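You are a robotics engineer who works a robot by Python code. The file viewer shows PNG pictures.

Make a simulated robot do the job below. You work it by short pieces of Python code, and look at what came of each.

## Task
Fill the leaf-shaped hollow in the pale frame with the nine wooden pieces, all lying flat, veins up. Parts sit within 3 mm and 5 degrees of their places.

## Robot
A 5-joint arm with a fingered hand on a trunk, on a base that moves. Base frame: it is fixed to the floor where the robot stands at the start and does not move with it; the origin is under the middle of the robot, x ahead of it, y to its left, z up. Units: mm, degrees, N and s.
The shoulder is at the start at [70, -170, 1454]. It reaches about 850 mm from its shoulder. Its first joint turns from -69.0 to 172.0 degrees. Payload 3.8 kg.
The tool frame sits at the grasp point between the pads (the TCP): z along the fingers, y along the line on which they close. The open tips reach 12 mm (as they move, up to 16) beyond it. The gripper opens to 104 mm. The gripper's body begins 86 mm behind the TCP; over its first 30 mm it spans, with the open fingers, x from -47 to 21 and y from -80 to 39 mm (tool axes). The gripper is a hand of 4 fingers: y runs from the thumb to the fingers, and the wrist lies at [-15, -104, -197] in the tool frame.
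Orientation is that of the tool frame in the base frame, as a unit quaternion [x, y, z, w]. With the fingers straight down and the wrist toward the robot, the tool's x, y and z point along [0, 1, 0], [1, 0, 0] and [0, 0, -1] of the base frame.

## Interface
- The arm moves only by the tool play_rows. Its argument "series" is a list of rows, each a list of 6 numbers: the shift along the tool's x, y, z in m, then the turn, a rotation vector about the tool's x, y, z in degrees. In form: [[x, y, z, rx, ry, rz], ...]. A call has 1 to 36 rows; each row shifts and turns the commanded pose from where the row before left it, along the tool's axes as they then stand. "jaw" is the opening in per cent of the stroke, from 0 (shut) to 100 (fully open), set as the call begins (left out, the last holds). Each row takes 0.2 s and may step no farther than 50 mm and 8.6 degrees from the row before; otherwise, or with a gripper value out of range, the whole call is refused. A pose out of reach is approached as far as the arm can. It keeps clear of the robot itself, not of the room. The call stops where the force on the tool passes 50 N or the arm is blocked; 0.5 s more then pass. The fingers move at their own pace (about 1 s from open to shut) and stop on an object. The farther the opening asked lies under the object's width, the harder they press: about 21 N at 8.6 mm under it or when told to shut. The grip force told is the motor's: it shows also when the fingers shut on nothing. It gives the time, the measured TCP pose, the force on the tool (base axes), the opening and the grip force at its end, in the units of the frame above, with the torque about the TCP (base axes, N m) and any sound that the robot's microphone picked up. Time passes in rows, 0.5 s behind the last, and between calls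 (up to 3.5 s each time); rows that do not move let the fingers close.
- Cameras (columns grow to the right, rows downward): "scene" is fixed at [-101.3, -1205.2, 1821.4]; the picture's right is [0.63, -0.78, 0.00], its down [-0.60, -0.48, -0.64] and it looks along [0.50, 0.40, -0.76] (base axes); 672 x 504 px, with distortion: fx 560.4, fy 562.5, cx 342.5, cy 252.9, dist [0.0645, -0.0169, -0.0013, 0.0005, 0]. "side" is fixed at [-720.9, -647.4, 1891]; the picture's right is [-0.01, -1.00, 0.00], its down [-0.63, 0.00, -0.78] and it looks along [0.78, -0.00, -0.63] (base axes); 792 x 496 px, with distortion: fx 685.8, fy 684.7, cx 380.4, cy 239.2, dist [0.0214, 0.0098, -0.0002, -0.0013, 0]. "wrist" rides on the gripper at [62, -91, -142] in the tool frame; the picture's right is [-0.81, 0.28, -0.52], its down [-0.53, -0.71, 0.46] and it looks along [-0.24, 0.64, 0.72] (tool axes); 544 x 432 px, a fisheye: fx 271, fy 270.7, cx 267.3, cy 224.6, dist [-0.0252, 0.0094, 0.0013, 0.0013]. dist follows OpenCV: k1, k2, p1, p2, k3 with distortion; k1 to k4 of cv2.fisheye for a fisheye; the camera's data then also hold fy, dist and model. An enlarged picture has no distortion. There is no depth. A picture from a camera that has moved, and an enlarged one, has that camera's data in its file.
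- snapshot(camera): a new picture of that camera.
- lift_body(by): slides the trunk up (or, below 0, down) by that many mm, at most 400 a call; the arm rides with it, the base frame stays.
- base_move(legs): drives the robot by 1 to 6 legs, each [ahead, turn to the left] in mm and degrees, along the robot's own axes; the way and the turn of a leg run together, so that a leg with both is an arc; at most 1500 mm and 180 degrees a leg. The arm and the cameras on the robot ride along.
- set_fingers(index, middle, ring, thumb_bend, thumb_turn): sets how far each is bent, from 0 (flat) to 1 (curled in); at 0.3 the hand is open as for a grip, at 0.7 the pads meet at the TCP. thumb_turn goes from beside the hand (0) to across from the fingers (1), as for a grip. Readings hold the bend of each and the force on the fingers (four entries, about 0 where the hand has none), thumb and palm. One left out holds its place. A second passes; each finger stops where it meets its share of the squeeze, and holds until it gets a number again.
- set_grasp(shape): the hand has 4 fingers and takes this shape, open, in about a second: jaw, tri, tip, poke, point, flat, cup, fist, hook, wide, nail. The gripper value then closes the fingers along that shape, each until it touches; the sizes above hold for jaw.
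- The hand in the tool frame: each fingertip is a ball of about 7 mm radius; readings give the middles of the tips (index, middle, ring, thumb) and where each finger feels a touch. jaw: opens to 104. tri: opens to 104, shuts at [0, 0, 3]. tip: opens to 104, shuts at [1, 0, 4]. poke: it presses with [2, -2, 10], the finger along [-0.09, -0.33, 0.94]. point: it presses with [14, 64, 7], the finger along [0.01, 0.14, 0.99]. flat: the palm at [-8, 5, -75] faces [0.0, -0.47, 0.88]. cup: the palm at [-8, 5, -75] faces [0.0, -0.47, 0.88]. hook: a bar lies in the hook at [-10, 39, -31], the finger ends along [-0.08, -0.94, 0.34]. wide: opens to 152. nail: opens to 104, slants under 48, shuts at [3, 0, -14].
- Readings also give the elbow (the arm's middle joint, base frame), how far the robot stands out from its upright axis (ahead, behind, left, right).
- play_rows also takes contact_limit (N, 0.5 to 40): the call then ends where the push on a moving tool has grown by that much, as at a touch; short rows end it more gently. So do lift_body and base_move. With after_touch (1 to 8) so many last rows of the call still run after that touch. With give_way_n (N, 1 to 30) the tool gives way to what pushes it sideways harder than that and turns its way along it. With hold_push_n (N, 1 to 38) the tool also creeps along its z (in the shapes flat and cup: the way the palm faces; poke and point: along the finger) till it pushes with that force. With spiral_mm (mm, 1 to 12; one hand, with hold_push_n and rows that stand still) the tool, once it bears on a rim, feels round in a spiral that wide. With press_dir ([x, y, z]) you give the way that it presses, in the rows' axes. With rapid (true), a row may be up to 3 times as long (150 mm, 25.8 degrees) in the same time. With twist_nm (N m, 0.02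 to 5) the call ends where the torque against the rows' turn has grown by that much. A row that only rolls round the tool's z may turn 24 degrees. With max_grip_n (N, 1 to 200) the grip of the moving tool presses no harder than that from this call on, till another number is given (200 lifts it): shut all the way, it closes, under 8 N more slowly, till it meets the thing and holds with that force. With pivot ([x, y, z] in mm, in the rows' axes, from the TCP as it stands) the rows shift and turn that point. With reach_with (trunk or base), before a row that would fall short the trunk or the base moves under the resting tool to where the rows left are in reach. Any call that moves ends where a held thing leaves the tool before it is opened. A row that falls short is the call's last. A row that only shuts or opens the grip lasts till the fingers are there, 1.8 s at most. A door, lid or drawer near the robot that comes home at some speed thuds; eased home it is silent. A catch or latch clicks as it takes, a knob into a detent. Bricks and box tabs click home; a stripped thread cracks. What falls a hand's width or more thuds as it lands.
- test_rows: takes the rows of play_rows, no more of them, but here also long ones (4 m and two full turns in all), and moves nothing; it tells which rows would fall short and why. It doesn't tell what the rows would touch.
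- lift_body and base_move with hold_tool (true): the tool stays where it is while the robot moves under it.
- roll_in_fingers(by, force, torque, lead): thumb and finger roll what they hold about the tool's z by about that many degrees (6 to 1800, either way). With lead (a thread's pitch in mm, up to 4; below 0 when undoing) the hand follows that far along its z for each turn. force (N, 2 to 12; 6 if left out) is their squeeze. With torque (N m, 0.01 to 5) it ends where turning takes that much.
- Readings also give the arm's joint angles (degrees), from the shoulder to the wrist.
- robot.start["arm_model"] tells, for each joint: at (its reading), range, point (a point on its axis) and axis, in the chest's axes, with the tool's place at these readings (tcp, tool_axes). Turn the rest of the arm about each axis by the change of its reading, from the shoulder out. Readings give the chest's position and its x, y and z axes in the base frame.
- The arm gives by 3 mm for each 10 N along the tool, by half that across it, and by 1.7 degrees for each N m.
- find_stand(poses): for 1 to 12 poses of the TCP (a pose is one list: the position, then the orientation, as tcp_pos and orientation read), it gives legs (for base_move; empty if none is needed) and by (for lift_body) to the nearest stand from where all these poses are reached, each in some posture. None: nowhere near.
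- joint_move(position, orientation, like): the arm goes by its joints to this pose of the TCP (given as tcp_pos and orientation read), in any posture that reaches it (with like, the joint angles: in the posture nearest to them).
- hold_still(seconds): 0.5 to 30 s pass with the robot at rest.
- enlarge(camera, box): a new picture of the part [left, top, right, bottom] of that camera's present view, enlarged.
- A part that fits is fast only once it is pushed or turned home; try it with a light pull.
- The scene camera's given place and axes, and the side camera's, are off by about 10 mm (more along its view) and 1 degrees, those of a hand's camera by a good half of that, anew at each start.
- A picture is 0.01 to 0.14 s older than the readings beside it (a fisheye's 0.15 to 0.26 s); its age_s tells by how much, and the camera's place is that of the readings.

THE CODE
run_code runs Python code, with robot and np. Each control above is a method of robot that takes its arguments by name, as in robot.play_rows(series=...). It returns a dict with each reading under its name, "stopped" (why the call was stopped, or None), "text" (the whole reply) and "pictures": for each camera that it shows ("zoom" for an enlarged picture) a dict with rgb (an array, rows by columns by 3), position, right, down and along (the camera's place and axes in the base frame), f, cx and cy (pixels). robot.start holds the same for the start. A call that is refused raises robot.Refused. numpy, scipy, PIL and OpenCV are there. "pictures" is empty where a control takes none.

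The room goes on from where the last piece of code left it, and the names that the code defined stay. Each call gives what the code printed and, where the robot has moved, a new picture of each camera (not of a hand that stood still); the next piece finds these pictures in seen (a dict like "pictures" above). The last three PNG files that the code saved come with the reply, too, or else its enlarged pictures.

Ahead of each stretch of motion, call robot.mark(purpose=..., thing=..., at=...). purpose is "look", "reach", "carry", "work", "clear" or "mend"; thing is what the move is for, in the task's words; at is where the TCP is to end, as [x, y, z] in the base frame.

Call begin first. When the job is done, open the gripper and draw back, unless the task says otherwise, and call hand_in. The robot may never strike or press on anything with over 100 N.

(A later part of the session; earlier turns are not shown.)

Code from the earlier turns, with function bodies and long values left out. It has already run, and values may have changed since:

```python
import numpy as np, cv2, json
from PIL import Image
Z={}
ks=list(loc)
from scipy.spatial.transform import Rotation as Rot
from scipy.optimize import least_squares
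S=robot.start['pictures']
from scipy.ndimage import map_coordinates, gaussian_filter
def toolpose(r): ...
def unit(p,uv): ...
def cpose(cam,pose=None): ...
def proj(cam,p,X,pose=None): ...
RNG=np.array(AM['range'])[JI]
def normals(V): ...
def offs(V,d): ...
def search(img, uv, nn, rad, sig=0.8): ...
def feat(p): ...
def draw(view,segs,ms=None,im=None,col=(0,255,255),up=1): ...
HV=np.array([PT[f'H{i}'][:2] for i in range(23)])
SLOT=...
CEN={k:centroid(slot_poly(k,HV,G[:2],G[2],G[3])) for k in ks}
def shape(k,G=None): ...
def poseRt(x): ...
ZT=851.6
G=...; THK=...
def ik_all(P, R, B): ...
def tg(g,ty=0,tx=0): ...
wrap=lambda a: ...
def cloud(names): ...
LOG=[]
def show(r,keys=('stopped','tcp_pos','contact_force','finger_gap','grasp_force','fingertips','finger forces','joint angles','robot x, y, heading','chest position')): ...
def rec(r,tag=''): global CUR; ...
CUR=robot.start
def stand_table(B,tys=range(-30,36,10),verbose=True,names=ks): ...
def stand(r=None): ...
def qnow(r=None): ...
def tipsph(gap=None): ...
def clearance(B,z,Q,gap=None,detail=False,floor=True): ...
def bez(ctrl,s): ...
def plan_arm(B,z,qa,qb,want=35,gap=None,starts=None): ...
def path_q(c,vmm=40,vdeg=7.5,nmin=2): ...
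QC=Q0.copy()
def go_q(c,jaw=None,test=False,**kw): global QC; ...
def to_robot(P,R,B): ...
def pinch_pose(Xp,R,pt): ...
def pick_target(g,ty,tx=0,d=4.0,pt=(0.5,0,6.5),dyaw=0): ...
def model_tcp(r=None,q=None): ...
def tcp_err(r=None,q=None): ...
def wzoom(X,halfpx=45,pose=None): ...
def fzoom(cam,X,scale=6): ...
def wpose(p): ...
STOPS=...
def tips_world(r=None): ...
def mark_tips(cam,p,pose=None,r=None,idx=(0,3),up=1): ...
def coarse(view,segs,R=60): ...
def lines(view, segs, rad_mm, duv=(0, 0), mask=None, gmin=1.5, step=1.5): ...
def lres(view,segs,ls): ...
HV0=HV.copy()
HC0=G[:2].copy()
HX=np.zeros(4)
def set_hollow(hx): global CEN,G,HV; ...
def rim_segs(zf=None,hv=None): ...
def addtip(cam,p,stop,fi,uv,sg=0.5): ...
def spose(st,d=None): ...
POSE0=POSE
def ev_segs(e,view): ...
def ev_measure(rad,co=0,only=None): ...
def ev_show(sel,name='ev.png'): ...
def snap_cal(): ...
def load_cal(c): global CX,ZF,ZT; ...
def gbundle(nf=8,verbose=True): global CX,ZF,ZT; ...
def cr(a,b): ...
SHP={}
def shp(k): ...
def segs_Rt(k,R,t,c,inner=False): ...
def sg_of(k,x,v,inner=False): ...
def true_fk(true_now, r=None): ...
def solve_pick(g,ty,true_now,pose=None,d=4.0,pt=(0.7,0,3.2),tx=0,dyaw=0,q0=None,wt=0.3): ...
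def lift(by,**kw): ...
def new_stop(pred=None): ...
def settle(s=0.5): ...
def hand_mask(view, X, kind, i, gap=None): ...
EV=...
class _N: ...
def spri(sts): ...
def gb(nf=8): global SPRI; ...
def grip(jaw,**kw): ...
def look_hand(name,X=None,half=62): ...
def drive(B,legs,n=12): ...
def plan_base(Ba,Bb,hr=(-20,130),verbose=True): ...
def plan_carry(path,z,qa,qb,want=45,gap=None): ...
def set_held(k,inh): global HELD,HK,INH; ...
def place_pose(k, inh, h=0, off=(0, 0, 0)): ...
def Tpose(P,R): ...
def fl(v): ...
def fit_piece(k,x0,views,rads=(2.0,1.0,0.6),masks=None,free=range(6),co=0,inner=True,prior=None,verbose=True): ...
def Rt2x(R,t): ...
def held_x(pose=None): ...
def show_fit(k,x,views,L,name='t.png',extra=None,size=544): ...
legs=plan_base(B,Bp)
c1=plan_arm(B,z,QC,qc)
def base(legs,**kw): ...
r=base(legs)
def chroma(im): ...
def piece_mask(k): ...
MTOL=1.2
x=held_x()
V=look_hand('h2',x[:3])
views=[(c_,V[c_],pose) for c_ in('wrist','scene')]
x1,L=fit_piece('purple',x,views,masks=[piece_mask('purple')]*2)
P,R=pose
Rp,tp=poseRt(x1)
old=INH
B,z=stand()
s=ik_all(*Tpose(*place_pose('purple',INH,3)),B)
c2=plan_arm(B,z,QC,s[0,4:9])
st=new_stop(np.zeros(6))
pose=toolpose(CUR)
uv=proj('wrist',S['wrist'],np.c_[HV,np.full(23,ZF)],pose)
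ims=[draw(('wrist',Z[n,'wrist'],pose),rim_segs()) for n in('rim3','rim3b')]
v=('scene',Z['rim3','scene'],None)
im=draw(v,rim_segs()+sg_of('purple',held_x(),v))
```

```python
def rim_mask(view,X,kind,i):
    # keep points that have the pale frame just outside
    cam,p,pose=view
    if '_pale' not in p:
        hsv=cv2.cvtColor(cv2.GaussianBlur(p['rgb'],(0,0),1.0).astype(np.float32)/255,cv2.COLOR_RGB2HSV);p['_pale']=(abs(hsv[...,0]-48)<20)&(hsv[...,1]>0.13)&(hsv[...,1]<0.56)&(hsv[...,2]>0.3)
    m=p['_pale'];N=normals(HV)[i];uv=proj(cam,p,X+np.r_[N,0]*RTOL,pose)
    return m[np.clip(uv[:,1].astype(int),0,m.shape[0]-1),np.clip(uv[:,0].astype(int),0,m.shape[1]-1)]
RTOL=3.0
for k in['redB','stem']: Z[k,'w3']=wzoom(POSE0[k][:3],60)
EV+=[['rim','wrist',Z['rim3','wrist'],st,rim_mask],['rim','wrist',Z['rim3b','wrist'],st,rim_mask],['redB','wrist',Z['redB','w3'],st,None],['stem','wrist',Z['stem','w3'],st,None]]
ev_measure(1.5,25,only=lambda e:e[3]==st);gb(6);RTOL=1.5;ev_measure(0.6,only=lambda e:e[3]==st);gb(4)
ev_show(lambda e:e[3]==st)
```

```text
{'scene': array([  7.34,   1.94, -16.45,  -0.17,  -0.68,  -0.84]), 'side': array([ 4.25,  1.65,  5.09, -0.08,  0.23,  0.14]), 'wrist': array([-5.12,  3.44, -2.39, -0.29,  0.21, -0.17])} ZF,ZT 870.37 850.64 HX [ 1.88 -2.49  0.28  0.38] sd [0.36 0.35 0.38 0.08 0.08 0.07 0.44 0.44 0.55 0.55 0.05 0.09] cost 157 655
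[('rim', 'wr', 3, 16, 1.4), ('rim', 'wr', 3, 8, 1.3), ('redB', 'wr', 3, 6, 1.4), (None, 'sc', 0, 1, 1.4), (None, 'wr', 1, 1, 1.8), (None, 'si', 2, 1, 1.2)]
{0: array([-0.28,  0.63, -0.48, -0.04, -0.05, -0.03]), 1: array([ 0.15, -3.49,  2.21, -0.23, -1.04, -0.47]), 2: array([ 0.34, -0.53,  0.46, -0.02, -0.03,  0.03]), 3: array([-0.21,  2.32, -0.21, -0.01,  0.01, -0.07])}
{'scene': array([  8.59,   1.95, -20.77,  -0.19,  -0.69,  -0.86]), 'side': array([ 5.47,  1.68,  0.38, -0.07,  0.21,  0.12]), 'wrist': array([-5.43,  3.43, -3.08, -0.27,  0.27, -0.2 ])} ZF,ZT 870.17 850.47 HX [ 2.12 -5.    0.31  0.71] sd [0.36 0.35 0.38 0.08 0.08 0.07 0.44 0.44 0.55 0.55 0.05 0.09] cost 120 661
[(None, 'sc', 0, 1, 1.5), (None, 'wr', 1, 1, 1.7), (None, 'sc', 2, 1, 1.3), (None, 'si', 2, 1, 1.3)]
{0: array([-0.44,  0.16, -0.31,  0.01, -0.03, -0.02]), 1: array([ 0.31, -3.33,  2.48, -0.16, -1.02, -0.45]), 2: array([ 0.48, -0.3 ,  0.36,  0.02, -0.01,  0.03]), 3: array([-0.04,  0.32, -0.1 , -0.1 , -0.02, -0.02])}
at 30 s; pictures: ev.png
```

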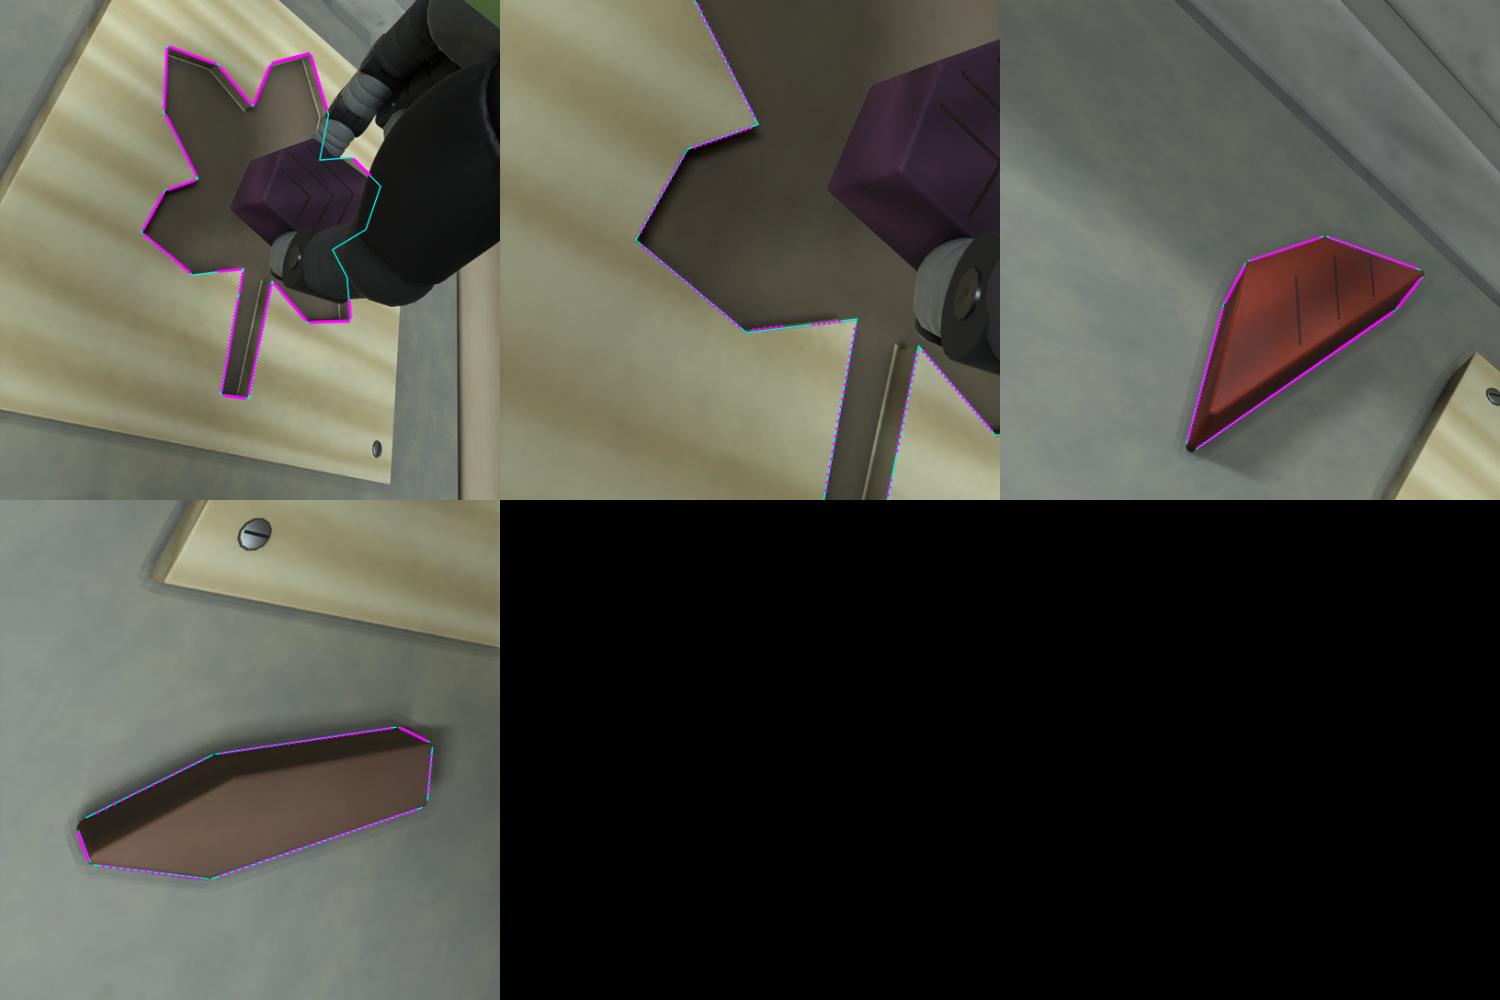

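```python
def refine_shape():
    global HV0,HC0,HV,G
    HV0=HV.copy();HC0=G[:2].copy();HX[:]=0;hv00=HV0.copy()
    x0=np.r_[HV0.ravel(),HC0,G[2:5],np.concatenate([[*POSE0[k][:2],POSE0[k][3],THK[k]] for k in ks])]
    def setx(x):
        global HV0,HC0
        HV0=x[:46].reshape(23,2).copy();HC0=x[46:48].copy();G[2:5]=x[48:51];set_hollow(HX);SHP.clear()
        for j,k in enumerate(ks): a=x[51+4*j:55+4*j];THK[k]=a[3];POSE0[k]=np.r_[a[:2],ZT+a[3],a[2],0,0]
    VV=[(e[1],e[2],spose(e[3])) for e in EV];W=[0.15 if e[1]!='wrist' else 0.1+(np.linalg.norm(cpose(v[0],v[2])[0]-(np.r_[HC0,ZF] if e[0]=='rim' else POSE0[e[0]][:3]))/600)**2*0.3 for e,v in zip(EV,VV)]
    def f(x):
        setx(x);return np.concatenate([lres(v,ev_segs(e,v),e[5])/w for e,v,w in zip(EV,VV,W)]+[(x[:46]-hv00.ravel())/0.4])
    c0=f(x0)@f(x0);s=least_squares(f,x0,loss='cauchy',f_scale=2.5,max_nfev=6,x_scale='jac',diff_step=None);setx(s.x)
    print('chi2',round(c0),round(s.fun@s.fun),'G',G,'max dv',abs(HV-hv00).max(),{k:round(THK[k],1) for k in ks})
refine_shape();gb(5)
def top_rect(k,view,x,s=6):
    V=shape(k);lo=V.min(0)-2;hi=V.max(0)+2;gx,gy=np.meshgrid(np.arange(lo[0],hi[0],1/s),np.arange(lo[1],hi[1],1/s));R,t=poseRt(x)
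    uv=proj(view[0],view[1],np.c_[gx.ravel(),gy.ravel(),0*gx.ravel()]@R.T+t,view[2]).reshape(*gx.shape,2).astype(np.float32)
    return cv2.remap(view[1]['rgb'],uv[...,0],uv[...,1],cv2.INTER_CUBIC),np.dstack([gx,gy])
VEIN={'stem':[]};tiles=[]
for k in ks:
    if k=='stem': continue
    es=[e for e in EV if e[0]==k and(e[1]=='scene' or e[2] is Z.get((k,'w1')) or e[2] is Z.get((k,'w3')))];e=es[-1]
    v=(e[1],e[2],spose(e[3]));im,XY=top_rect(k,v,POSE0[k]);l=np.log(cv2.GaussianBlur(im.astype(np.float32).max(2),(0,0),1.0)+5)
    bh=cv2.morphologyEx(l,cv2.MORPH_BLACKHAT,cv2.getStructuringElement(cv2.MORPH_ELLIPSE,(13,13)));V=shape(k);ins=(np.einsum('hwnd,nd->hwn',XY[:,:,None]-V,normals(V)).max(2)<-1.5)
    bh*=ins;m=bh>0.4*np.percentile(bh[ins],99.5);Pp=XY[m];w=bh[m];segs=[];rng=np.random.default_rng(0)
    for j in range(6 if len(V)==6 else 3):
        a,b=rng.integers(len(Pp),size=(2,1500));d=Pp[b]-Pp[a];n=np.c_[-d[:,1],d[:,0]]/(np.linalg.norm(d,axis=1,keepdims=True)+1e-9);inl=abs(Pp@n.T-(Pp[a]*n).sum(1))<0.45;inl[:,np.linalg.norm(d,axis=1)<3]=False
        i=inl[:,inl.sum(0).argmax()]
        for _ in range(2):
            c_=np.average(Pp[i],0,w[i]);t=np.linalg.eigh(np.cov((Pp[i]-c_).T,aweights=w[i]))[1][:,1];u=(Pp-c_)@t;i=abs((Pp-c_)@[-t[1],t[0]])<0.6
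            us=np.sort(u[i]);gaps=np.where(np.diff(us)>1)[0];parts=np.split(us,gaps+1);us=max(parts,key=len);i&=(u>=us[0])&(u<=us[-1])
        segs.append((c_+t*us[0],c_+t*us[-1]));keep=~((abs((Pp-c_)@[-t[1],t[0]])<0.8)&(u>us[0]-1)&(u<us[-1]+1));Pp,w=Pp[keep],w[keep]
    VEIN[k]=segs;o=im.copy()
    for a,b in segs: cv2.line(o,tuple(np.int32((a-XY[0,0])*96)),tuple(np.int32((b-XY[0,0])*96)),(0,255,255),1,cv2.LINE_AA,4)
    tiles.append(cv2.resize(o,(400,400),interpolation=cv2.INTER_AREA))
Image.fromarray(np.vstack([np.hstack(tiles[:4]),np.hstack(tiles[4:])])).save('t.png')
```

```text
chi2 192 142 G [  408.53 -1153.91     0.66     0.52     1.16    20.  ] max dv 0.29092602671556733 {'yelA': np.float64(20.1), 'orgA': np.float64(23.0), 'purple': np.float64(17.8), 'redA': np.float64(20.7), 'yelB': np.float64(20.4), 'green': np.float64(17.8), 'redB': np.float64(23.8), 'stem': np.float64(22.1), 'orgB': np.float64(20.8)}
{'scene': array([  8.48,   1.94, -20.8 ,  -0.19,  -0.68,  -0.87]), 'side': array([ 5.31,  1.79,  0.35, -0.07,  0.22,  0.11]), 'wrist': array([-5.4 ,  3.46, -3.07, -0.26,  0.27, -0.2 ])} ZF,ZT 870.15 850.47 HX [ 0.08 -0.02  0.01  0.01] sd [0.36 0.35 0.38 0.08 0.08 0.07 0.44 0.44 0.55 0.55 0.05 0.09] cost 98 661
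[(None, 'sc', 0, 1, 1.5), (None, 'wr', 1, 1, 1.7), (None, 'sc', 2, 1, 1.3), (None, 'si', 2, 1, 1.3)]
{0: array([-0.44,  0.2 , -0.28, -0.01, -0.02, -0.02]), 1: array([ 0.25, -3.36,  2.34, -0.17, -1.05, -0.45]), 2: array([ 0.44, -0.34,  0.34,  0.03,  0.  ,  0.03]), 3: array([-0.01,  0.3 , -0.1 , -0.1 , -0.03, -0.01])}
at 30 s; pictures: t.png
```

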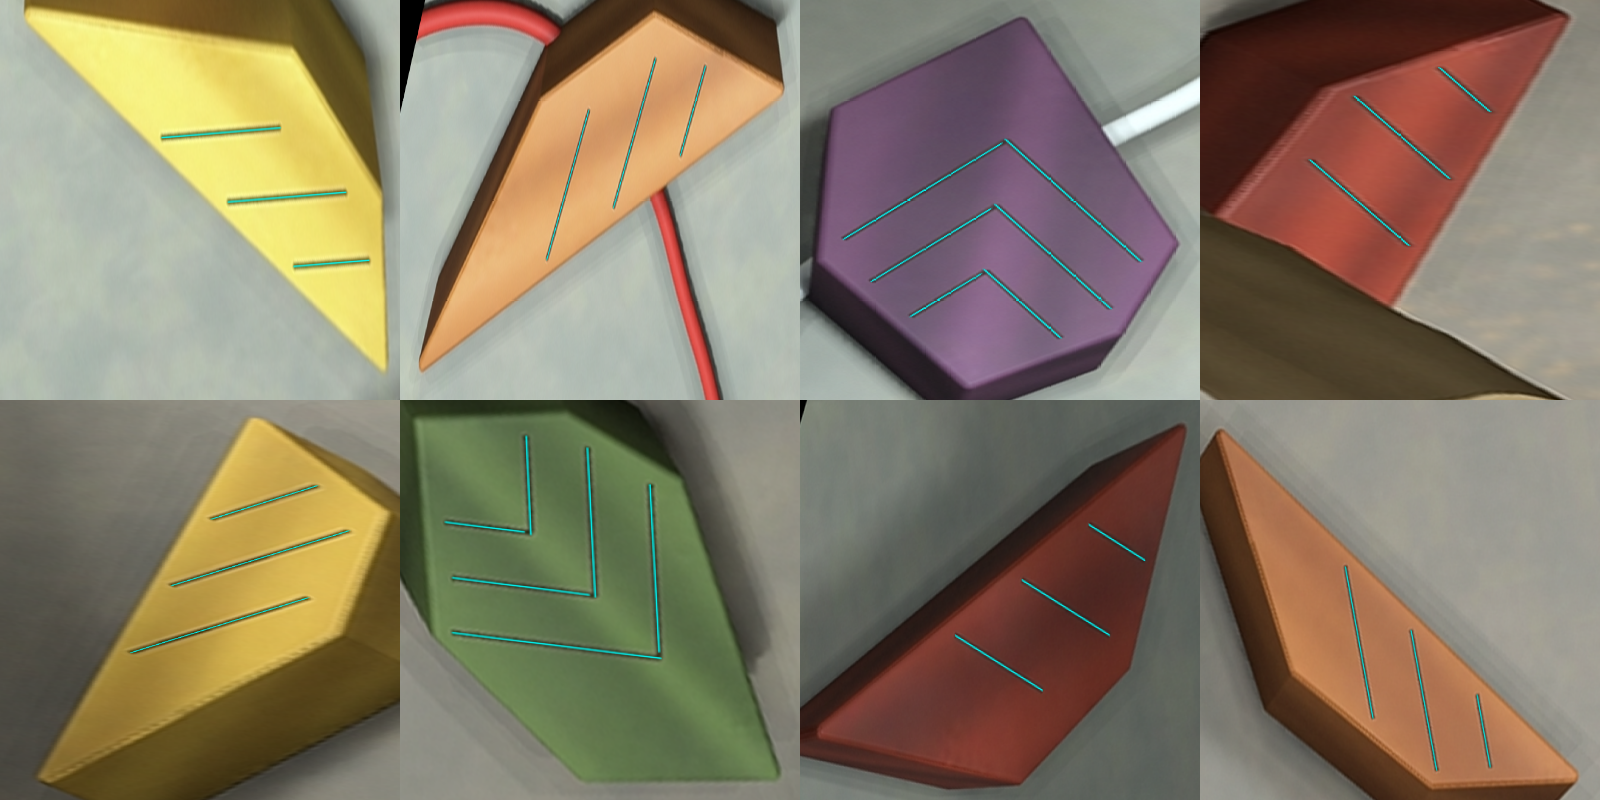

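```python
def ridge(p,uv,nn,rad,sig):
    if '_l' not in p: p['_l']=np.log(p['rgb'].astype(np.float32).max(2)+8)
    o=np.arange(-rad-3*sig,rad+3*sig+.01,0.25);P=uv[:,None,:]+o[None,:,None]*nn;im=p['_l']
    prof=map_coordinates(im,[P[...,1],P[...,0]],order=1,mode='nearest');g=gaussian_filter(prof,(0.7,sig*4),order=(0,2))*(sig*4)**2
    e=int(12*sig);g[:,:e]*=0.01;g[:,-e:]*=0.01;i=np.clip(g.argmax(1),1,len(o)-2);r=np.arange(len(uv));y0,y1,y2=g[r,i-1],g[r,i],g[r,i+1]
    ok=(i>e)&(i<len(o)-e-1)&(uv[:,0]>3)&(uv[:,1]>3)&(uv[:,0]<im.shape[1]-4)&(uv[:,1]<im.shape[0]-4)
    return o[i]+np.clip(0.5*(y0-y2)/(y0-2*y1+y2-1e-9),-.5,.5)*0.25,y1*ok
def lines(view,segs,rad_mm,duv=(0,0),mask=None,gmin=1.5,step=1.2):
    cam,p,pose=view;out=[];c,Rc=cpose(cam,pose);rng=np.random.default_rng(0)
    for A,B_,kind,i in segs:
        L=np.linalg.norm(B_-A);n=max(6,int(L/step));m=min((1.0 if kind=='vein' else 2.0)/L,0.2);s=np.linspace(m,1-m,n);X=A+s[:,None]*(B_-A)
        if ((X-c)@Rc[:,2]).min()<20: continue
        uv=proj(cam,p,X,pose)+duv;tt=uv[-1]-uv[0];Lp=np.linalg.norm(tt)
        if Lp<8: continue
        tt/=Lp;nn=np.array([-tt[1],tt[0]]);e=cr(B_-A,X.mean(0)-c);e/=np.linalg.norm(e);ppm=abs(np.diff(proj(cam,p,np.array([X.mean(0),X.mean(0)+e]),pose),axis=0)[0]@nn)
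        if kind=='vein': off,g=ridge(p,uv,nn,rad_mm*ppm,max(0.9,0.25*ppm));ok=g>0.035
        else: off,g=search(feat(p),uv,nn,rad_mm*ppm,sig=max(0.8,0.12*ppm));ok=g>gmin/max(1,0.2*ppm)
        if mask is not None: ok&=mask(view,X,kind,i)
        if ok.sum()<4: continue
        ss,oo=s[ok],off[ok];tol=max(0.5,0.1*ppm);a,b=np.triu_indices(len(ss),2)
        if len(a)>300: j=rng.choice(len(a),300,replace=False);a,b=a[j],b[j]
        sl=(oo[b]-oo[a])/(ss[b]-ss[a]);inl=abs(oo[a,None]+sl[:,None]*(ss-ss[a,None])-oo)<tol
        sc=inl.sum(1)*(abs(sl)/Lp<(0.04+0.04*rad_mm));inl=inl[sc.argmax()]
        if sc.max()<max(5,0.45*ok.sum()): continue
        pf=np.polyfit(ss[inl],oo[inl],1);s01=np.array([ss[inl].min(),ss[inl].max()]);q=proj(cam,p,A+s01[:,None]*(B_-A),pose)+duv+np.polyval(pf,s01)[:,None]*nn
        d=unit(p,q);mm=cr(d[0],d[1]);mm/=np.linalg.norm(mm)
        out.append((kind,i,s01,(uv[ok]+oo[:,None]*nn)[inl],mm,inl.sum()*L/n))
    return out
def sg_all(k,x,v,inner=False):
    R,t=poseRt(x);return segs_Rt(k,R,t,cpose(v[0],v[2])[0],inner)+[(t+R[:,:2]@a,t+R[:,:2]@b,'vein',i) for i,(a,b) in enumerate(VEIN[k])]
PLACED={}
def hidden(X,c,objs,grow=0.6):
    # ray from X to camera passes through one of the prisms
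    h=np.zeros(len(X),bool)
    for k,x in objs.items():
        R,t=poseRt(x);V,_,N=shp(k);A=np.vstack([np.c_[N,0*N[:,0]],[[0,0,1],[0,0,-1]]]);b=np.r_[(N*V).sum(1)+grow,grow,THK[k]+grow]
        o=(X-t)@R;d=R.T@(c-t)-o;num=b-o@A.T;den=d@A.T;tt=num/np.where(abs(den)<1e-9,1e-9,den)
        lo=np.where(den<0,tt,-1e9).max(1);hi=np.where(den>=0,tt,1e9).min(1);h|=(np.maximum(lo,0)<hi)
    return h
def frame_hides(X,c):
    below=X[:,2]<ZF+0.2;t=(ZF-X[:,2])/(c[2]-X[:,2]);Y=X+t[:,None]*(c-X);cn=HV.astype(np.float32)
    return np.array([b and cv2.pointPolygonTest(cn,(float(y[0]),float(y[1])),True)<1.2 for b,y in zip(below,Y)])
def color_mask(k):
    hue={'purple':(305,45,.12),'green':(100,40,.2),'redA':(5,20,.33),'redB':(5,20,.33),'yelA':(46,16,.5),'yelB':(46,16,.5),'orgA':(22,16,.42),'orgB':(22,16,.42),'stem':(15,25,.2)}[k]
    def m(view,X,kind,i):
        cam,p,pose=view
        if '_c'+k not in p:
            hsv=cv2.cvtColor(cv2.GaussianBlur(p['rgb'].astype(np.float32),(0,0),1.8)/255,cv2.COLOR_RGB2HSV)
            ok=((abs(wrap(hsv[...,0]-hue[0]))<hue[1])&(hsv[...,1]>hue[2])&(hsv[...,2]>0.05)).astype(np.uint8);ok=cv2.morphologyEx(ok,cv2.MORPH_OPEN,np.ones((3,3),np.uint8));p['_c'+k]=cv2.distanceTransform(1-ok,cv2.DIST_L2,3)
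        d=p['_c'+k];uv=proj(cam,p,X,pose);ppm=p['f']/np.linalg.norm(X.mean(0)-cpose(cam,pose)[0])
        return d[np.clip(uv[:,1].astype(int),0,d.shape[0]-1),np.clip(uv[:,0].astype(int),0,d.shape[1]-1)]<MTOL*ppm+2
    return m
def obj_mask(k,objs,inhollow=True):
    cm=rim_mask if k=='rim' else color_mask(k);oth={a:b for a,b in objs.items() if a!=k}
    def m(view,X,kind,i):
        c=cpose(view[0],view[2])[0];ok=cm(view,X,kind,i)&~hidden(X,c,oth,0.6 if k=='rim' else 0.2)
        if k!='rim' and inhollow: ok&=~frame_hides(X,c)
        return ok
    return m
def dpose(pose,d): return pose[0]+d[:3],Rot.from_rotvec(np.radians(d[3:])).as_matrix()@pose[1]
def locate(pics,free,fixed,pose,rim=True,rads=(1.8,0.9,0.55),co=0,inhollow=True,d0=None,name='t.png',flat=(),pri=None):
    # pics: list of (cam,picture); free: {piece: pose guess}; fixed: {piece: pose}
    global MTOL,RTOL
    names=list(free);x=np.r_[np.zeros(6) if d0 is None else d0,np.concatenate([free[k] for k in names]) if names else []];x0=x.copy();x0[:6]=0
    sig=np.r_[.6,.6,.6,.15,.15,.15,np.concatenate([([5,5,5,5,3,3] if pri is None else pri) if k not in flat else [5,5,.05,5,.03,.03] for k in names]) if names else []]
    def parts(x):
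        ps=dpose(pose,x[:6]);ob={**fixed,**{k:x[6+6*j:12+6*j] for j,k in enumerate(names)}};return ps,ob
    def sgs(k,ob,v): return rim_segs() if k=='rim' else sg_all(k,ob[k],v,INNER)
    for it,rad in enumerate(rads):
        ps,ob=parts(x);MTOL=rad*0.7+0.3;RTOL=rad+1;M=[]
        for j,(cam,p) in enumerate(pics):
            v=(cam,p,ps)
            for k in names+((['rim'] if rim else [])+list(fixed) if cam=='wrist' else []):
                sg=sgs(k,ob,v);duv=coarse(v,sg,co) if co and it==0 else np.zeros(2);MT=MTOL
                if co and it==0: MTOL=4
                l=lines(v,sg,rad,duv,obj_mask(k,ob,inhollow));MTOL=MT
                if l: M.append((j,k,l))
        def blocks(x):
            ps,ob=parts(x);return [lres((*pics[j],ps),sgs(k,ob,(*pics[j],ps)),l)/(0.09 if pics[j][0]=='wrist' else 0.12) for j,k,l in M]
        def f(x):
            r=np.concatenate(blocks(x));c2=8 if rad<1.5 else 60;return np.r_[np.sign(r)*np.sqrt(c2*np.log1p(r*r/c2)),(x-x0)/sig]
        s=least_squares(f,x,x_scale='jac',max_nfev=12);x=s.x
    sd=np.sqrt(np.diag(np.linalg.inv(s.jac.T@s.jac)));ps,ob=parts(x)
    print('tool d',x[:6],'| fit',[(pics[j][0][:2],k,len(l),round(float(np.sqrt(np.mean(b**2))),1)) for (j,k,l),b in zip(M,blocks(x))])
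    for j,k in enumerate(names): print('  ',k,'vs slot' if inhollow else 'pose',ob[k]-(seat(k) if inhollow else 0),'sd',sd[6+6*j:12+6*j])
    if name:
        ims=[]
        for j,(cam,p) in enumerate(pics):
            v=(cam,p,ps);im=p['rgb'].copy()
            for jj,k,l in M:
                if jj==j: seen_={(a[0],a[1]) for a in l};im=draw(v,[s_ for s_ in sgs(k,ob,v) if (s_[2],s_[3]) in seen_],None,im=im,col=(255,0,0) if k not in names else (0,255,255))
            h,w=im.shape[:2];o=np.zeros((544,min(w,600),3),np.uint8);c0=max(0,(w-600)//2);o[:min(h,544)]=im[:544,c0:c0+600];ims.append(o)
        Image.fromarray(np.hstack(ims)).save(name)
    return ps,{k:ob[k] for k in names}
INNER=False
def seat(k): return np.r_[CEN[k],ZF-8+THK[k],0,0,0]
pose=toolpose(CUR);x=held_x(spose(3))
pics=[('wrist',wzoom(x[:3],50)),('wrist',Z['rim3','wrist']),('scene',Z['rim3','scene'])]
ps,ob=locate(pics,{'purple':x},{},pose,d0=STOPS[3]['d'])
print('floor depth check');v=('scene',Z['frame','scene'],None)
for vv in [v,('side',Z['frame','side'],None),('wrist',Z['rim3','wrist'],spose(3))]:
    best=[]
    for dz_ in np.arange(5,12,0.25):
        c_=cpose(vv[0],vv[2])[0];N=normals(HV);tot=[]
        for i in range(23):
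            if (c_[:2]-HV[i])@N[i]<-0.25*(c_[2]-ZF):
                X=np.c_[HV[i]+np.linspace(.3,.7,8)[:,None]*(HV[(i+1)%23]-HV[i]),np.full(8,ZF-dz_)];uv=proj(vv[0],vv[1],X,vv[2]);tot.append(map_coordinates(vv[1]['rgb'].mean(2),uv.T[::-1],order=1).mean())
        best.append(round(np.mean(tot)))
    print(vv[0],best)
```

```text
tool d [-0.2   0.22 -0.3  -0.13 -0.13  0.01] | fit [('wr', 'purple', 11, 0.9), ('wr', 'purple', 11, 0.9), ('wr', 'rim', 19, 1.4), ('sc', 'purple', 12, 0.9)]
   purple vs slot [ 0.42  1.62 66.06  0.49 -0.74  0.76] sd [0.06 0.05 0.09 0.1  0.15 0.18]
floor depth check
scene [69, 68, 67, 66, 64, 63, 63, 68, 77, 92, 110, 125, 133, 131, 121, 107, 94, 83, 77, 76, 75, 74, 73, 72, 71, 71, 71, 72]
side [75, 75, 75, 75, 75, 73, 71, 73, 85, 110, 137, 148, 132, 102, 80, 73, 75, 77, 79, 80, 81, 81, 82, 83, 84, 85, 86, 87]
wrist [51, 51, 50, 50, 50, 50, 51, 55, 59, 64, 68, 69, 67, 62, 57, 53, 50, 50, 50, 50, 50, 51, 51, 51, 52, 52, 52, 53]
at 30 s; pictures: t.png
```

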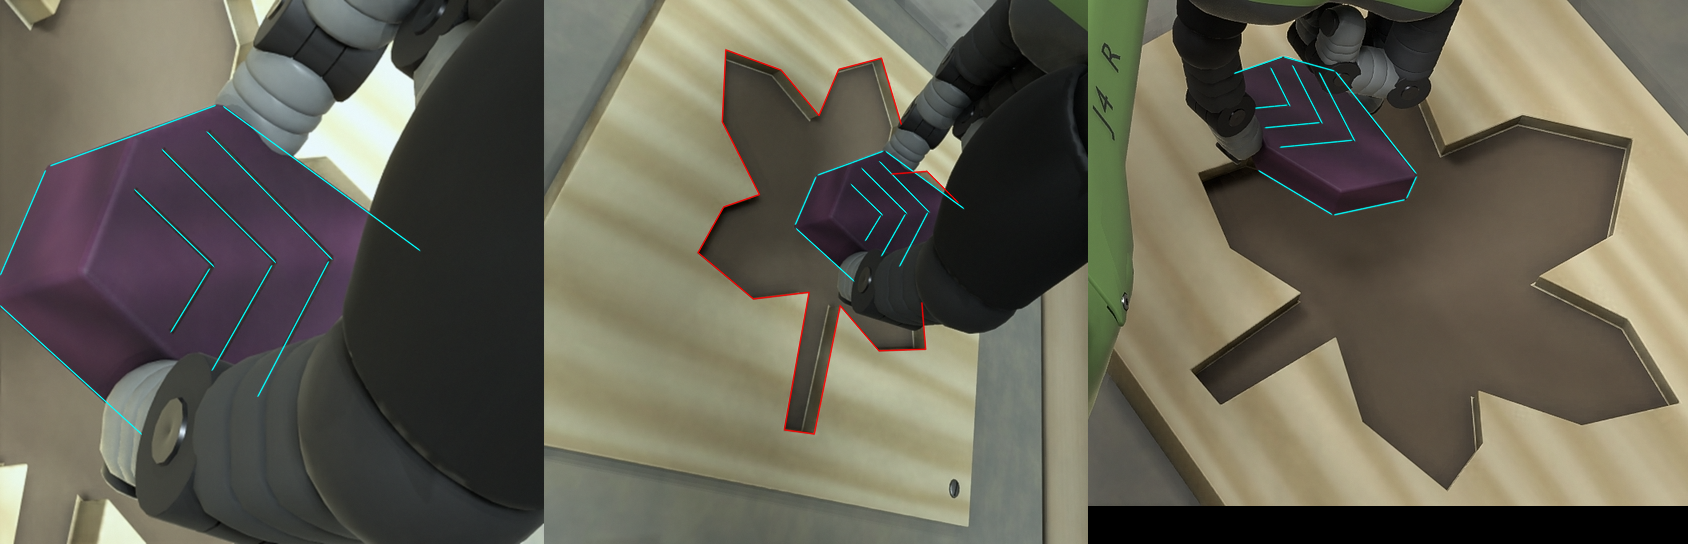

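```python
def upd_held(k,ps,x):
    Rp,tp=poseRt(x);old=INH;set_held(k,(ps[1].T@(tp-ps[0]),ps[1].T@Rp))
    print('in-hand',INH[0],'change',INH[0]-old[0],np.degrees(Rot.from_matrix(INH[1]@old[1].T).as_rotvec()))
def solve_place(k,ps,h,off=(0,0,0),wt=2.0,wz=None,tilt=(0,0),q0=None):
    f=true_fk(ps);tgt=seat(k)+np.r_[off[0],off[1],h,off[2],tilt];q0=QC if q0 is None else q0
    def px(x): P,R=f(x[:5],x[5]);return Rt2x(R@INH[1],P+R@INH[0])
    def res(x):
        e=px(x)-tgt;e[3]=wrap(e[3]);return np.r_[e*[10,10,10,8,wt,wt],(x[:5]-q0)*0.1,x[5]*(0.01 if wz is None else wz),np.maximum(0,2-np.minimum(x[:5]-RNG[:,0],RNG[:,1]-x[:5]))*5]
    s=least_squares(res,np.r_[q0,0]);print('place: dq',s.x[:5]-QC,'dz',round(s.x[5],1),'left',px(s.x)-tgt,'h after rows',round(h-s.x[5],1));return s.x[:5],s.x[5]
def finger_depth():
    t=np.array(CUR['fingertips'])[[0,3]];L=(t-INH[0])@INH[1];return L
def radial(k): d=CEN[k]-G[:2];return d/np.linalg.norm(d)
upd_held('purple',ps,ob['purple']);print(finger_depth())
qb,dz=solve_place('purple',ps,11,off=(*(0.2*radial('purple')),0))
go_q([QC,qb]);lift(dz);settle()
def look_place(k,h0=50,wide=105,side=False,**kw):
    pose=toolpose(CUR);x=held_x();pics=[('wrist',wzoom(x[:3]-[0,0,8],h0)),('wrist',wzoom((np.r_[G[:2],ZF]+x[:3])/2,wide)),('scene',fzoom('scene',x[:3]-[0,0,8]))]
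    if side: pics.append(('side',fzoom('side',x[:3]-[0,0,8])))
    global LASTPICS;LASTPICS=pics
    ps,ob=locate(pics,{k:x},PLACED,pose,**kw);upd_held(k,ps,ob[k]);return ps,ob[k]
ps,x=look_place('purple',h0=56)
```

```text
in-hand [-7.45  1.6   1.39] change [-0.69  0.5   0.55] [ 0.37 -0.91 -0.6 ]
[[ 21.8   -5.35  -4.37]
 [-19.56  20.02  -3.44]]
place: dq [-0.44  0.1  -0.63  1.45  1.36] dz -51.5 left [ 0.    0.    0.   -0.    0.01  0.01] h after rows 62.5
rows 2 q-qc [ 0.06  0.03  0.35 -0.45  0.02]
lift -51.5 stopped None tcp [406.5, -1108.8, 891.1] F [0.0, 0.1, 0.1] chest z 1417.9 q-qc [-0.14  0.23  0.65 -0.65  0.22]
tool d [-0.76 -0.63 -0.71 -0.18 -0.   -0.03] | fit [('wr', 'purple', 11, 1.4), ('wr', 'rim', 8, 1.1), ('wr', 'purple', 11, 1.6), ('wr', 'rim', 15, 1.0), ('sc', 'purple', 11, 1.1)]
   purple vs slot [-0.97  0.16 10.75 -0.17  0.04 -0.26] sd [0.05 0.04 0.06 0.1  0.15 0.19]
in-hand [-7.13  1.3   1.08] change [ 0.32 -0.3  -0.31] [-0.24  0.22  0.26]
at 32 s; pictures: scene, wrist, side, t.png
```

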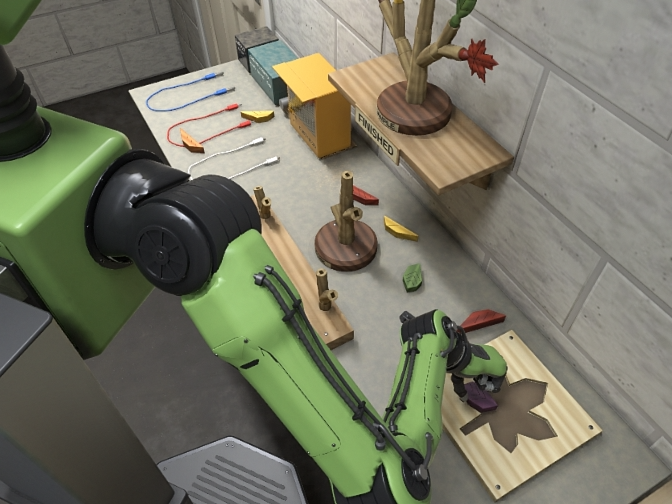

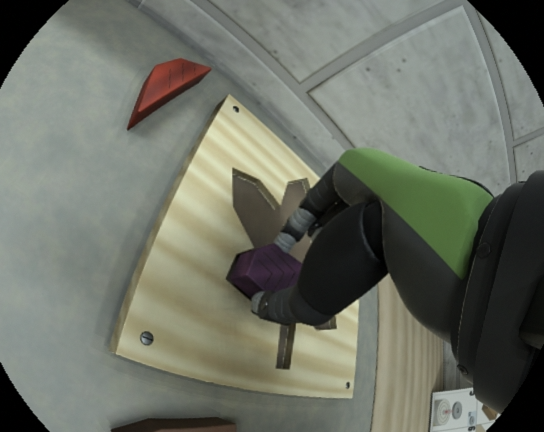

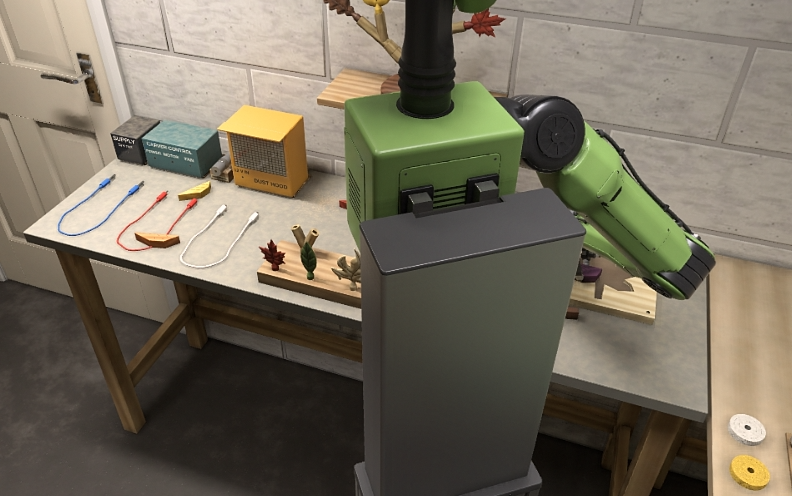

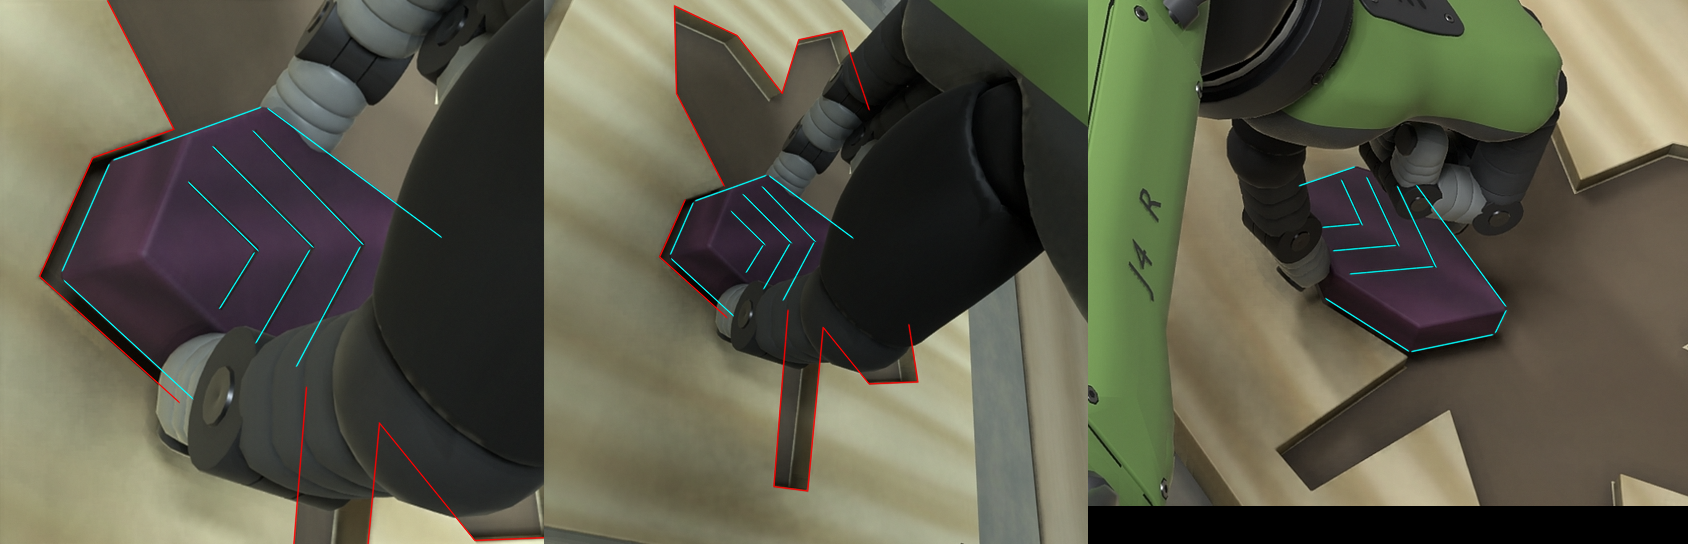

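```python
def outline(k,x,z=None,n=12):
    # points on the piece's outline (world xy) at local height z
    V=shape(k);r=0.8;Vi=offs(V,-r);N=normals(V);pts=[]
    for i in range(len(V)):
        pts+=list(Vi[i]+np.linspace(0,1,n)[:,None]*(Vi[(i+1)%len(V)]-Vi[i])+r*N[i]);m=N[i]+N[i-1];pts.append(Vi[i]+r*m/np.linalg.norm(m))
    R,t=poseRt(x);return (np.c_[pts,np.full(len(pts),-THK[k] if z is None else z)]@R.T+t)[:,:2]
def gaps(k,x,verbose=True):
    O=outline(k,x);out={};V=shape(k)
    if True:
        idx=SLOT[k];N=normals(HV);d=np.array([cv2.pointPolygonTest((HV-HC0).astype(np.float32),(float(a),float(b)),True) for a,b in O-HC0]).reshape(len(V),-1)
        cn=(O.reshape(len(V),-1,2)[:,[-1]+list(range(12))].reshape(-1,2)-HC0).astype(np.float32)
        dn=[-cv2.pointPolygonTest(cn,(float(a),float(b)),True) for a,b in HV[[idx[0],idx[-1]]]-HC0]
        out['frame']=np.round(d[1:-1].min(1),2).tolist();out['notch']=np.round(dn,2).tolist()
    for k2,x2 in PLACED.items():
        if k2==k: continue
        O2=outline(k2,x2);c2=cv2.convexHull((O2-HC0).astype(np.float32));c1=cv2.convexHull((O-HC0).astype(np.float32))
        d=min(min(-cv2.pointPolygonTest(c2,(float(a),float(b)),True) for a,b in O-HC0),min(-cv2.pointPolygonTest(c1,(float(a),float(b)),True) for a,b in O2-HC0))
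        if d<3.5: out[k2]=round(d,2)
    if verbose: print('  gaps',k,out)
    return out
gaps('purple',x)
qb,dz=solve_place('purple',ps,10.75,off=(*(0.2*radial('purple')),0),wz=1.0)
go_q([QC,qb]);settle();ps,x=look_place('purple',h0=56);gaps('purple',x);print(finger_depth())
```

```text
gaps purple {'frame': [-0.27, -0.18, 0.12, 1.01], 'notch': [-0.13, 1.54]}
place: dq [ 0.29 -0.14 -0.16 -0.12 -0.53] dz 0.0 left [-0.    0.   -0.   -0.   -0.11 -0.08] h after rows 10.7
rows 2 q-qc [-0.04  0.06  0.42 -0.42  0.24]
tool d [-0.9   0.25 -0.74 -0.23  0.03 -0.08] | fit [('wr', 'purple', 11, 1.1), ('wr', 'rim', 5, 0.9), ('wr', 'purple', 11, 1.5), ('wr', 'rim', 14, 1.0), ('sc', 'purple', 11, 0.8)]
   purple vs slot [ 0.72  0.92 10.16 -0.42 -0.26  0.29] sd [0.05 0.04 0.07 0.11 0.16 0.2 ]
in-hand [-7.2   1.4   1.15] change [-0.07  0.09  0.07] [ 0.26 -0.53  0.13]
  gaps purple {'frame': [0.83, 0.2, -0.52, -0.35], 'notch': [1.46, 0.09]}
[[ 21.87  -5.54  -4.54]
 [-19.66  19.55  -3.53]]
at 33 s; pictures: scene, wrist, side, t.png
```

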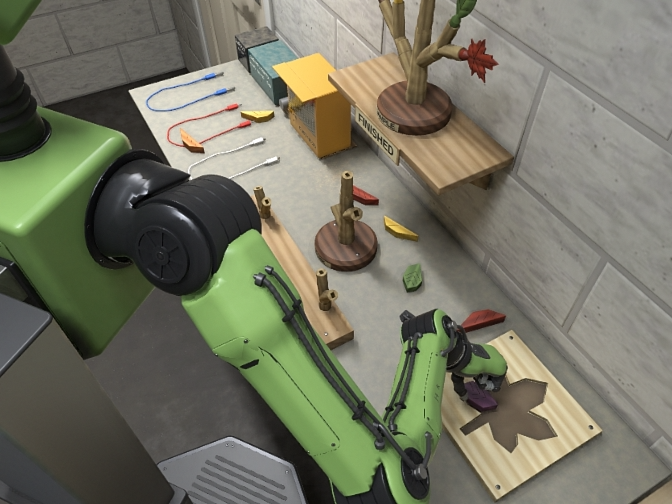

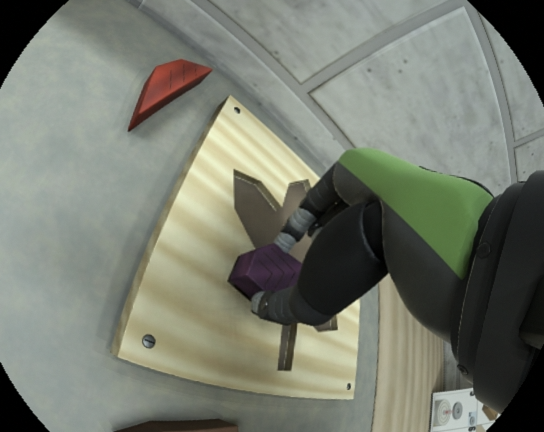

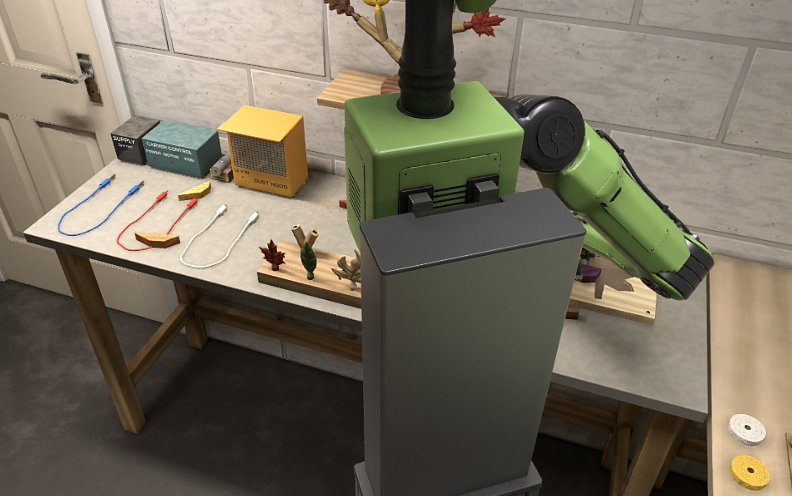

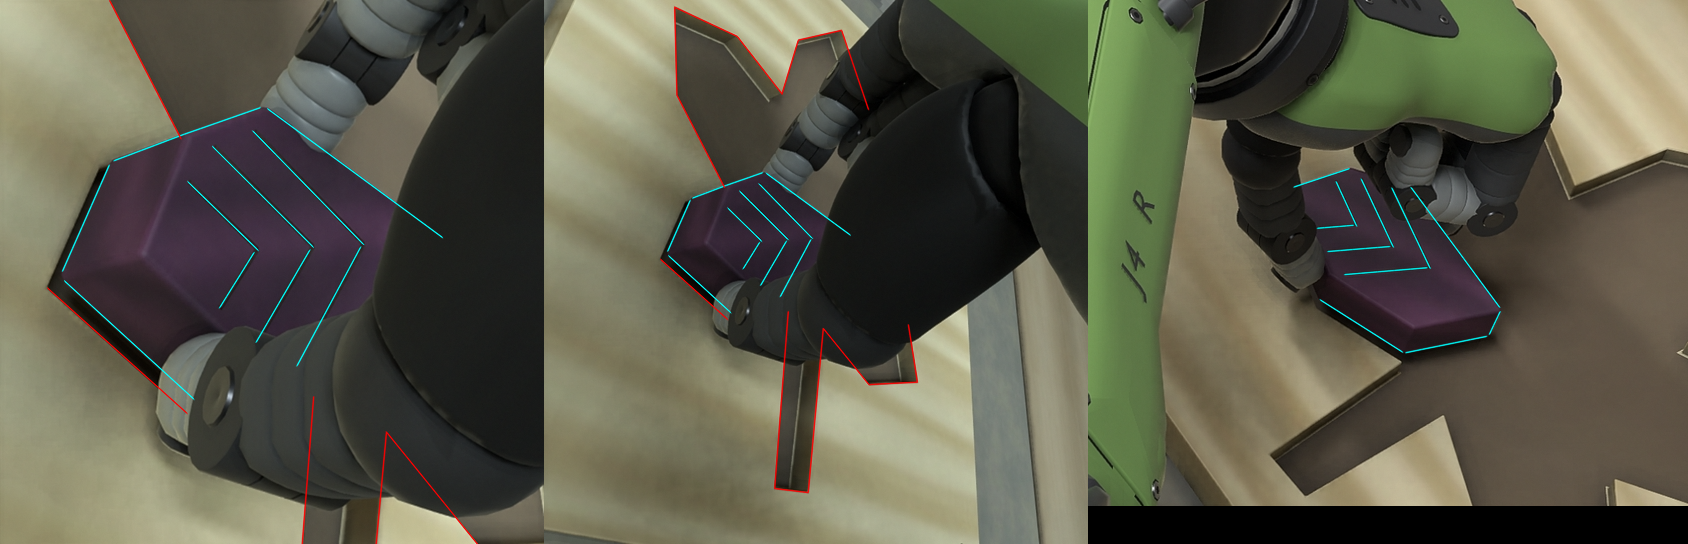

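```python
xb=x.copy();qb,dz=solve_place('purple',ps,10.16,off=(*(-0.5*radial('purple')),0),wz=1.0)
go_q([QC,qb]);settle();ps,x=look_place('purple',h0=56);gaps('purple',x);print('moved',x-xb)
for tag,r in LOG[-12:]: print(tag,r['clock'],r['tcp_pos'],r['orientation'],r['chest position'],qnow(r)-r['QC'],r['trunk travel left (down, up)'])
```

```text
place: dq [-0.69  0.48  0.09  0.96  0.58] dz 0.0 left [-0.    0.   -0.   -0.   -0.13 -0.08] h after rows 10.1
rows 2 q-qc [ 0.15 -0.02  0.63 -0.99 -0.13]
tool d [-2.28 -0.78  0.54 -0.08 -0.07 -0.01] | fit [('wr', 'purple', 11, 1.1), ('wr', 'rim', 6, 1.1), ('wr', 'purple', 11, 1.2), ('wr', 'rim', 15, 1.1), ('sc', 'purple', 11, 0.9)]
   purple vs slot [-0.42 -0.15 10.73  0.07 -0.34  0.05] sd [0.05 0.04 0.06 0.1  0.15 0.2 ]
in-hand [-7.23  1.37  1.17] change [-0.03 -0.02  0.03] [0.02 0.04 0.11]
  gaps purple {'frame': [0.19, 0.24, 0.63, 1.14], 'notch': [0.23, 1.17]}
moved [-1.14 -1.07  0.56  0.5  -0.08 -0.24]
hold 14.0 [512.0, -295.3, 1027.6] [0.732, 0.671, -0.092, 0.081] [-0.6, 0.2, 1471.4] [ 0.22  0.05 -0.11 -0.28 -0.11] [-924.0, 16.0]
rows 15.5 [443.5, -246.0, 1140.4] [0.755, 0.636, 0.085, 0.136] [-0.3, -1.7, 1470.6] [ 0.05 -0.14  0.26 -0.24 -0.  ] [-924.0, 16.0]
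base 26.5 [468.8, -837.6, 1140.6] [0.656, 0.738, 0.104, 0.122] [-28.6, -728.3, 1471.6] [ 0.15 -0.24  0.26 -0.44 -0.2 ] [-924.0, 16.0]
rows 29.3 [407.1, -1107.2, 945.9] [0.857, 0.498, -0.115, 0.065] [-29.0, -728.7, 1471.6] [ 0.22 -0.07  0.32 -0.49 -0.12] [-924.0, 16.0]
hold 29.8 [407.2, -1107.9, 945.7] [0.857, 0.498, -0.115, 0.066] [-29.0, -728.8, 1471.6] [ 0.12  0.03  0.22 -0.39 -0.12] [-924.0, 16.0]
rows 30.5 [407.9, -1108.7, 941.0] [0.86, 0.495, -0.106, 0.062] [-27.8, -729.2, 1470.9] [ 0.06  0.03  0.35 -0.45  0.02] [-924.0, 16.0]
lift 31.7 [406.5, -1108.8, 891.1] [0.86, 0.495, -0.106, 0.063] [-27.9, -729.9, 1417.9] [-0.14  0.23  0.65 -0.65  0.22] [-872.0, 68.0]
hold 32.2 [406.5, -1109.0, 890.7] [0.86, 0.495, -0.106, 0.063] [-27.8, -729.9, 1418.0] [-0.14  0.13  0.55 -0.55  0.12] [-872.0, 68.0]
rows 32.9 [408.2, -1109.1, 890.1] [0.86, 0.495, -0.106, 0.062] [-27.8, -729.9, 1417.9] [-0.04  0.06  0.42 -0.42  0.24] [-872.0, 68.0]
hold 33.4 [408.3, -1109.0, 890.2] [0.86, 0.495, -0.106, 0.062] [-27.8, -729.9, 1417.9] [-0.04  0.06  0.42 -0.42  0.24] [-872.0, 68.0]
rows 34.0 [408.8, -1108.8, 889.9] [0.858, 0.498, -0.106, 0.064] [-27.9, -730.0, 1417.9] [ 0.15 -0.02  0.63 -0.99 -0.13] [-872.0, 68.0]
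hold 34.5 [408.5, -1109.0, 889.5] [0.858, 0.499, -0.106, 0.065] [-27.8, -729.9, 1417.9] [ 0.15 -0.12  0.53 -0.99 -0.13] [-872.0, 68.0]
at 35 s; pictures: scene, wrist, side, t.png
```

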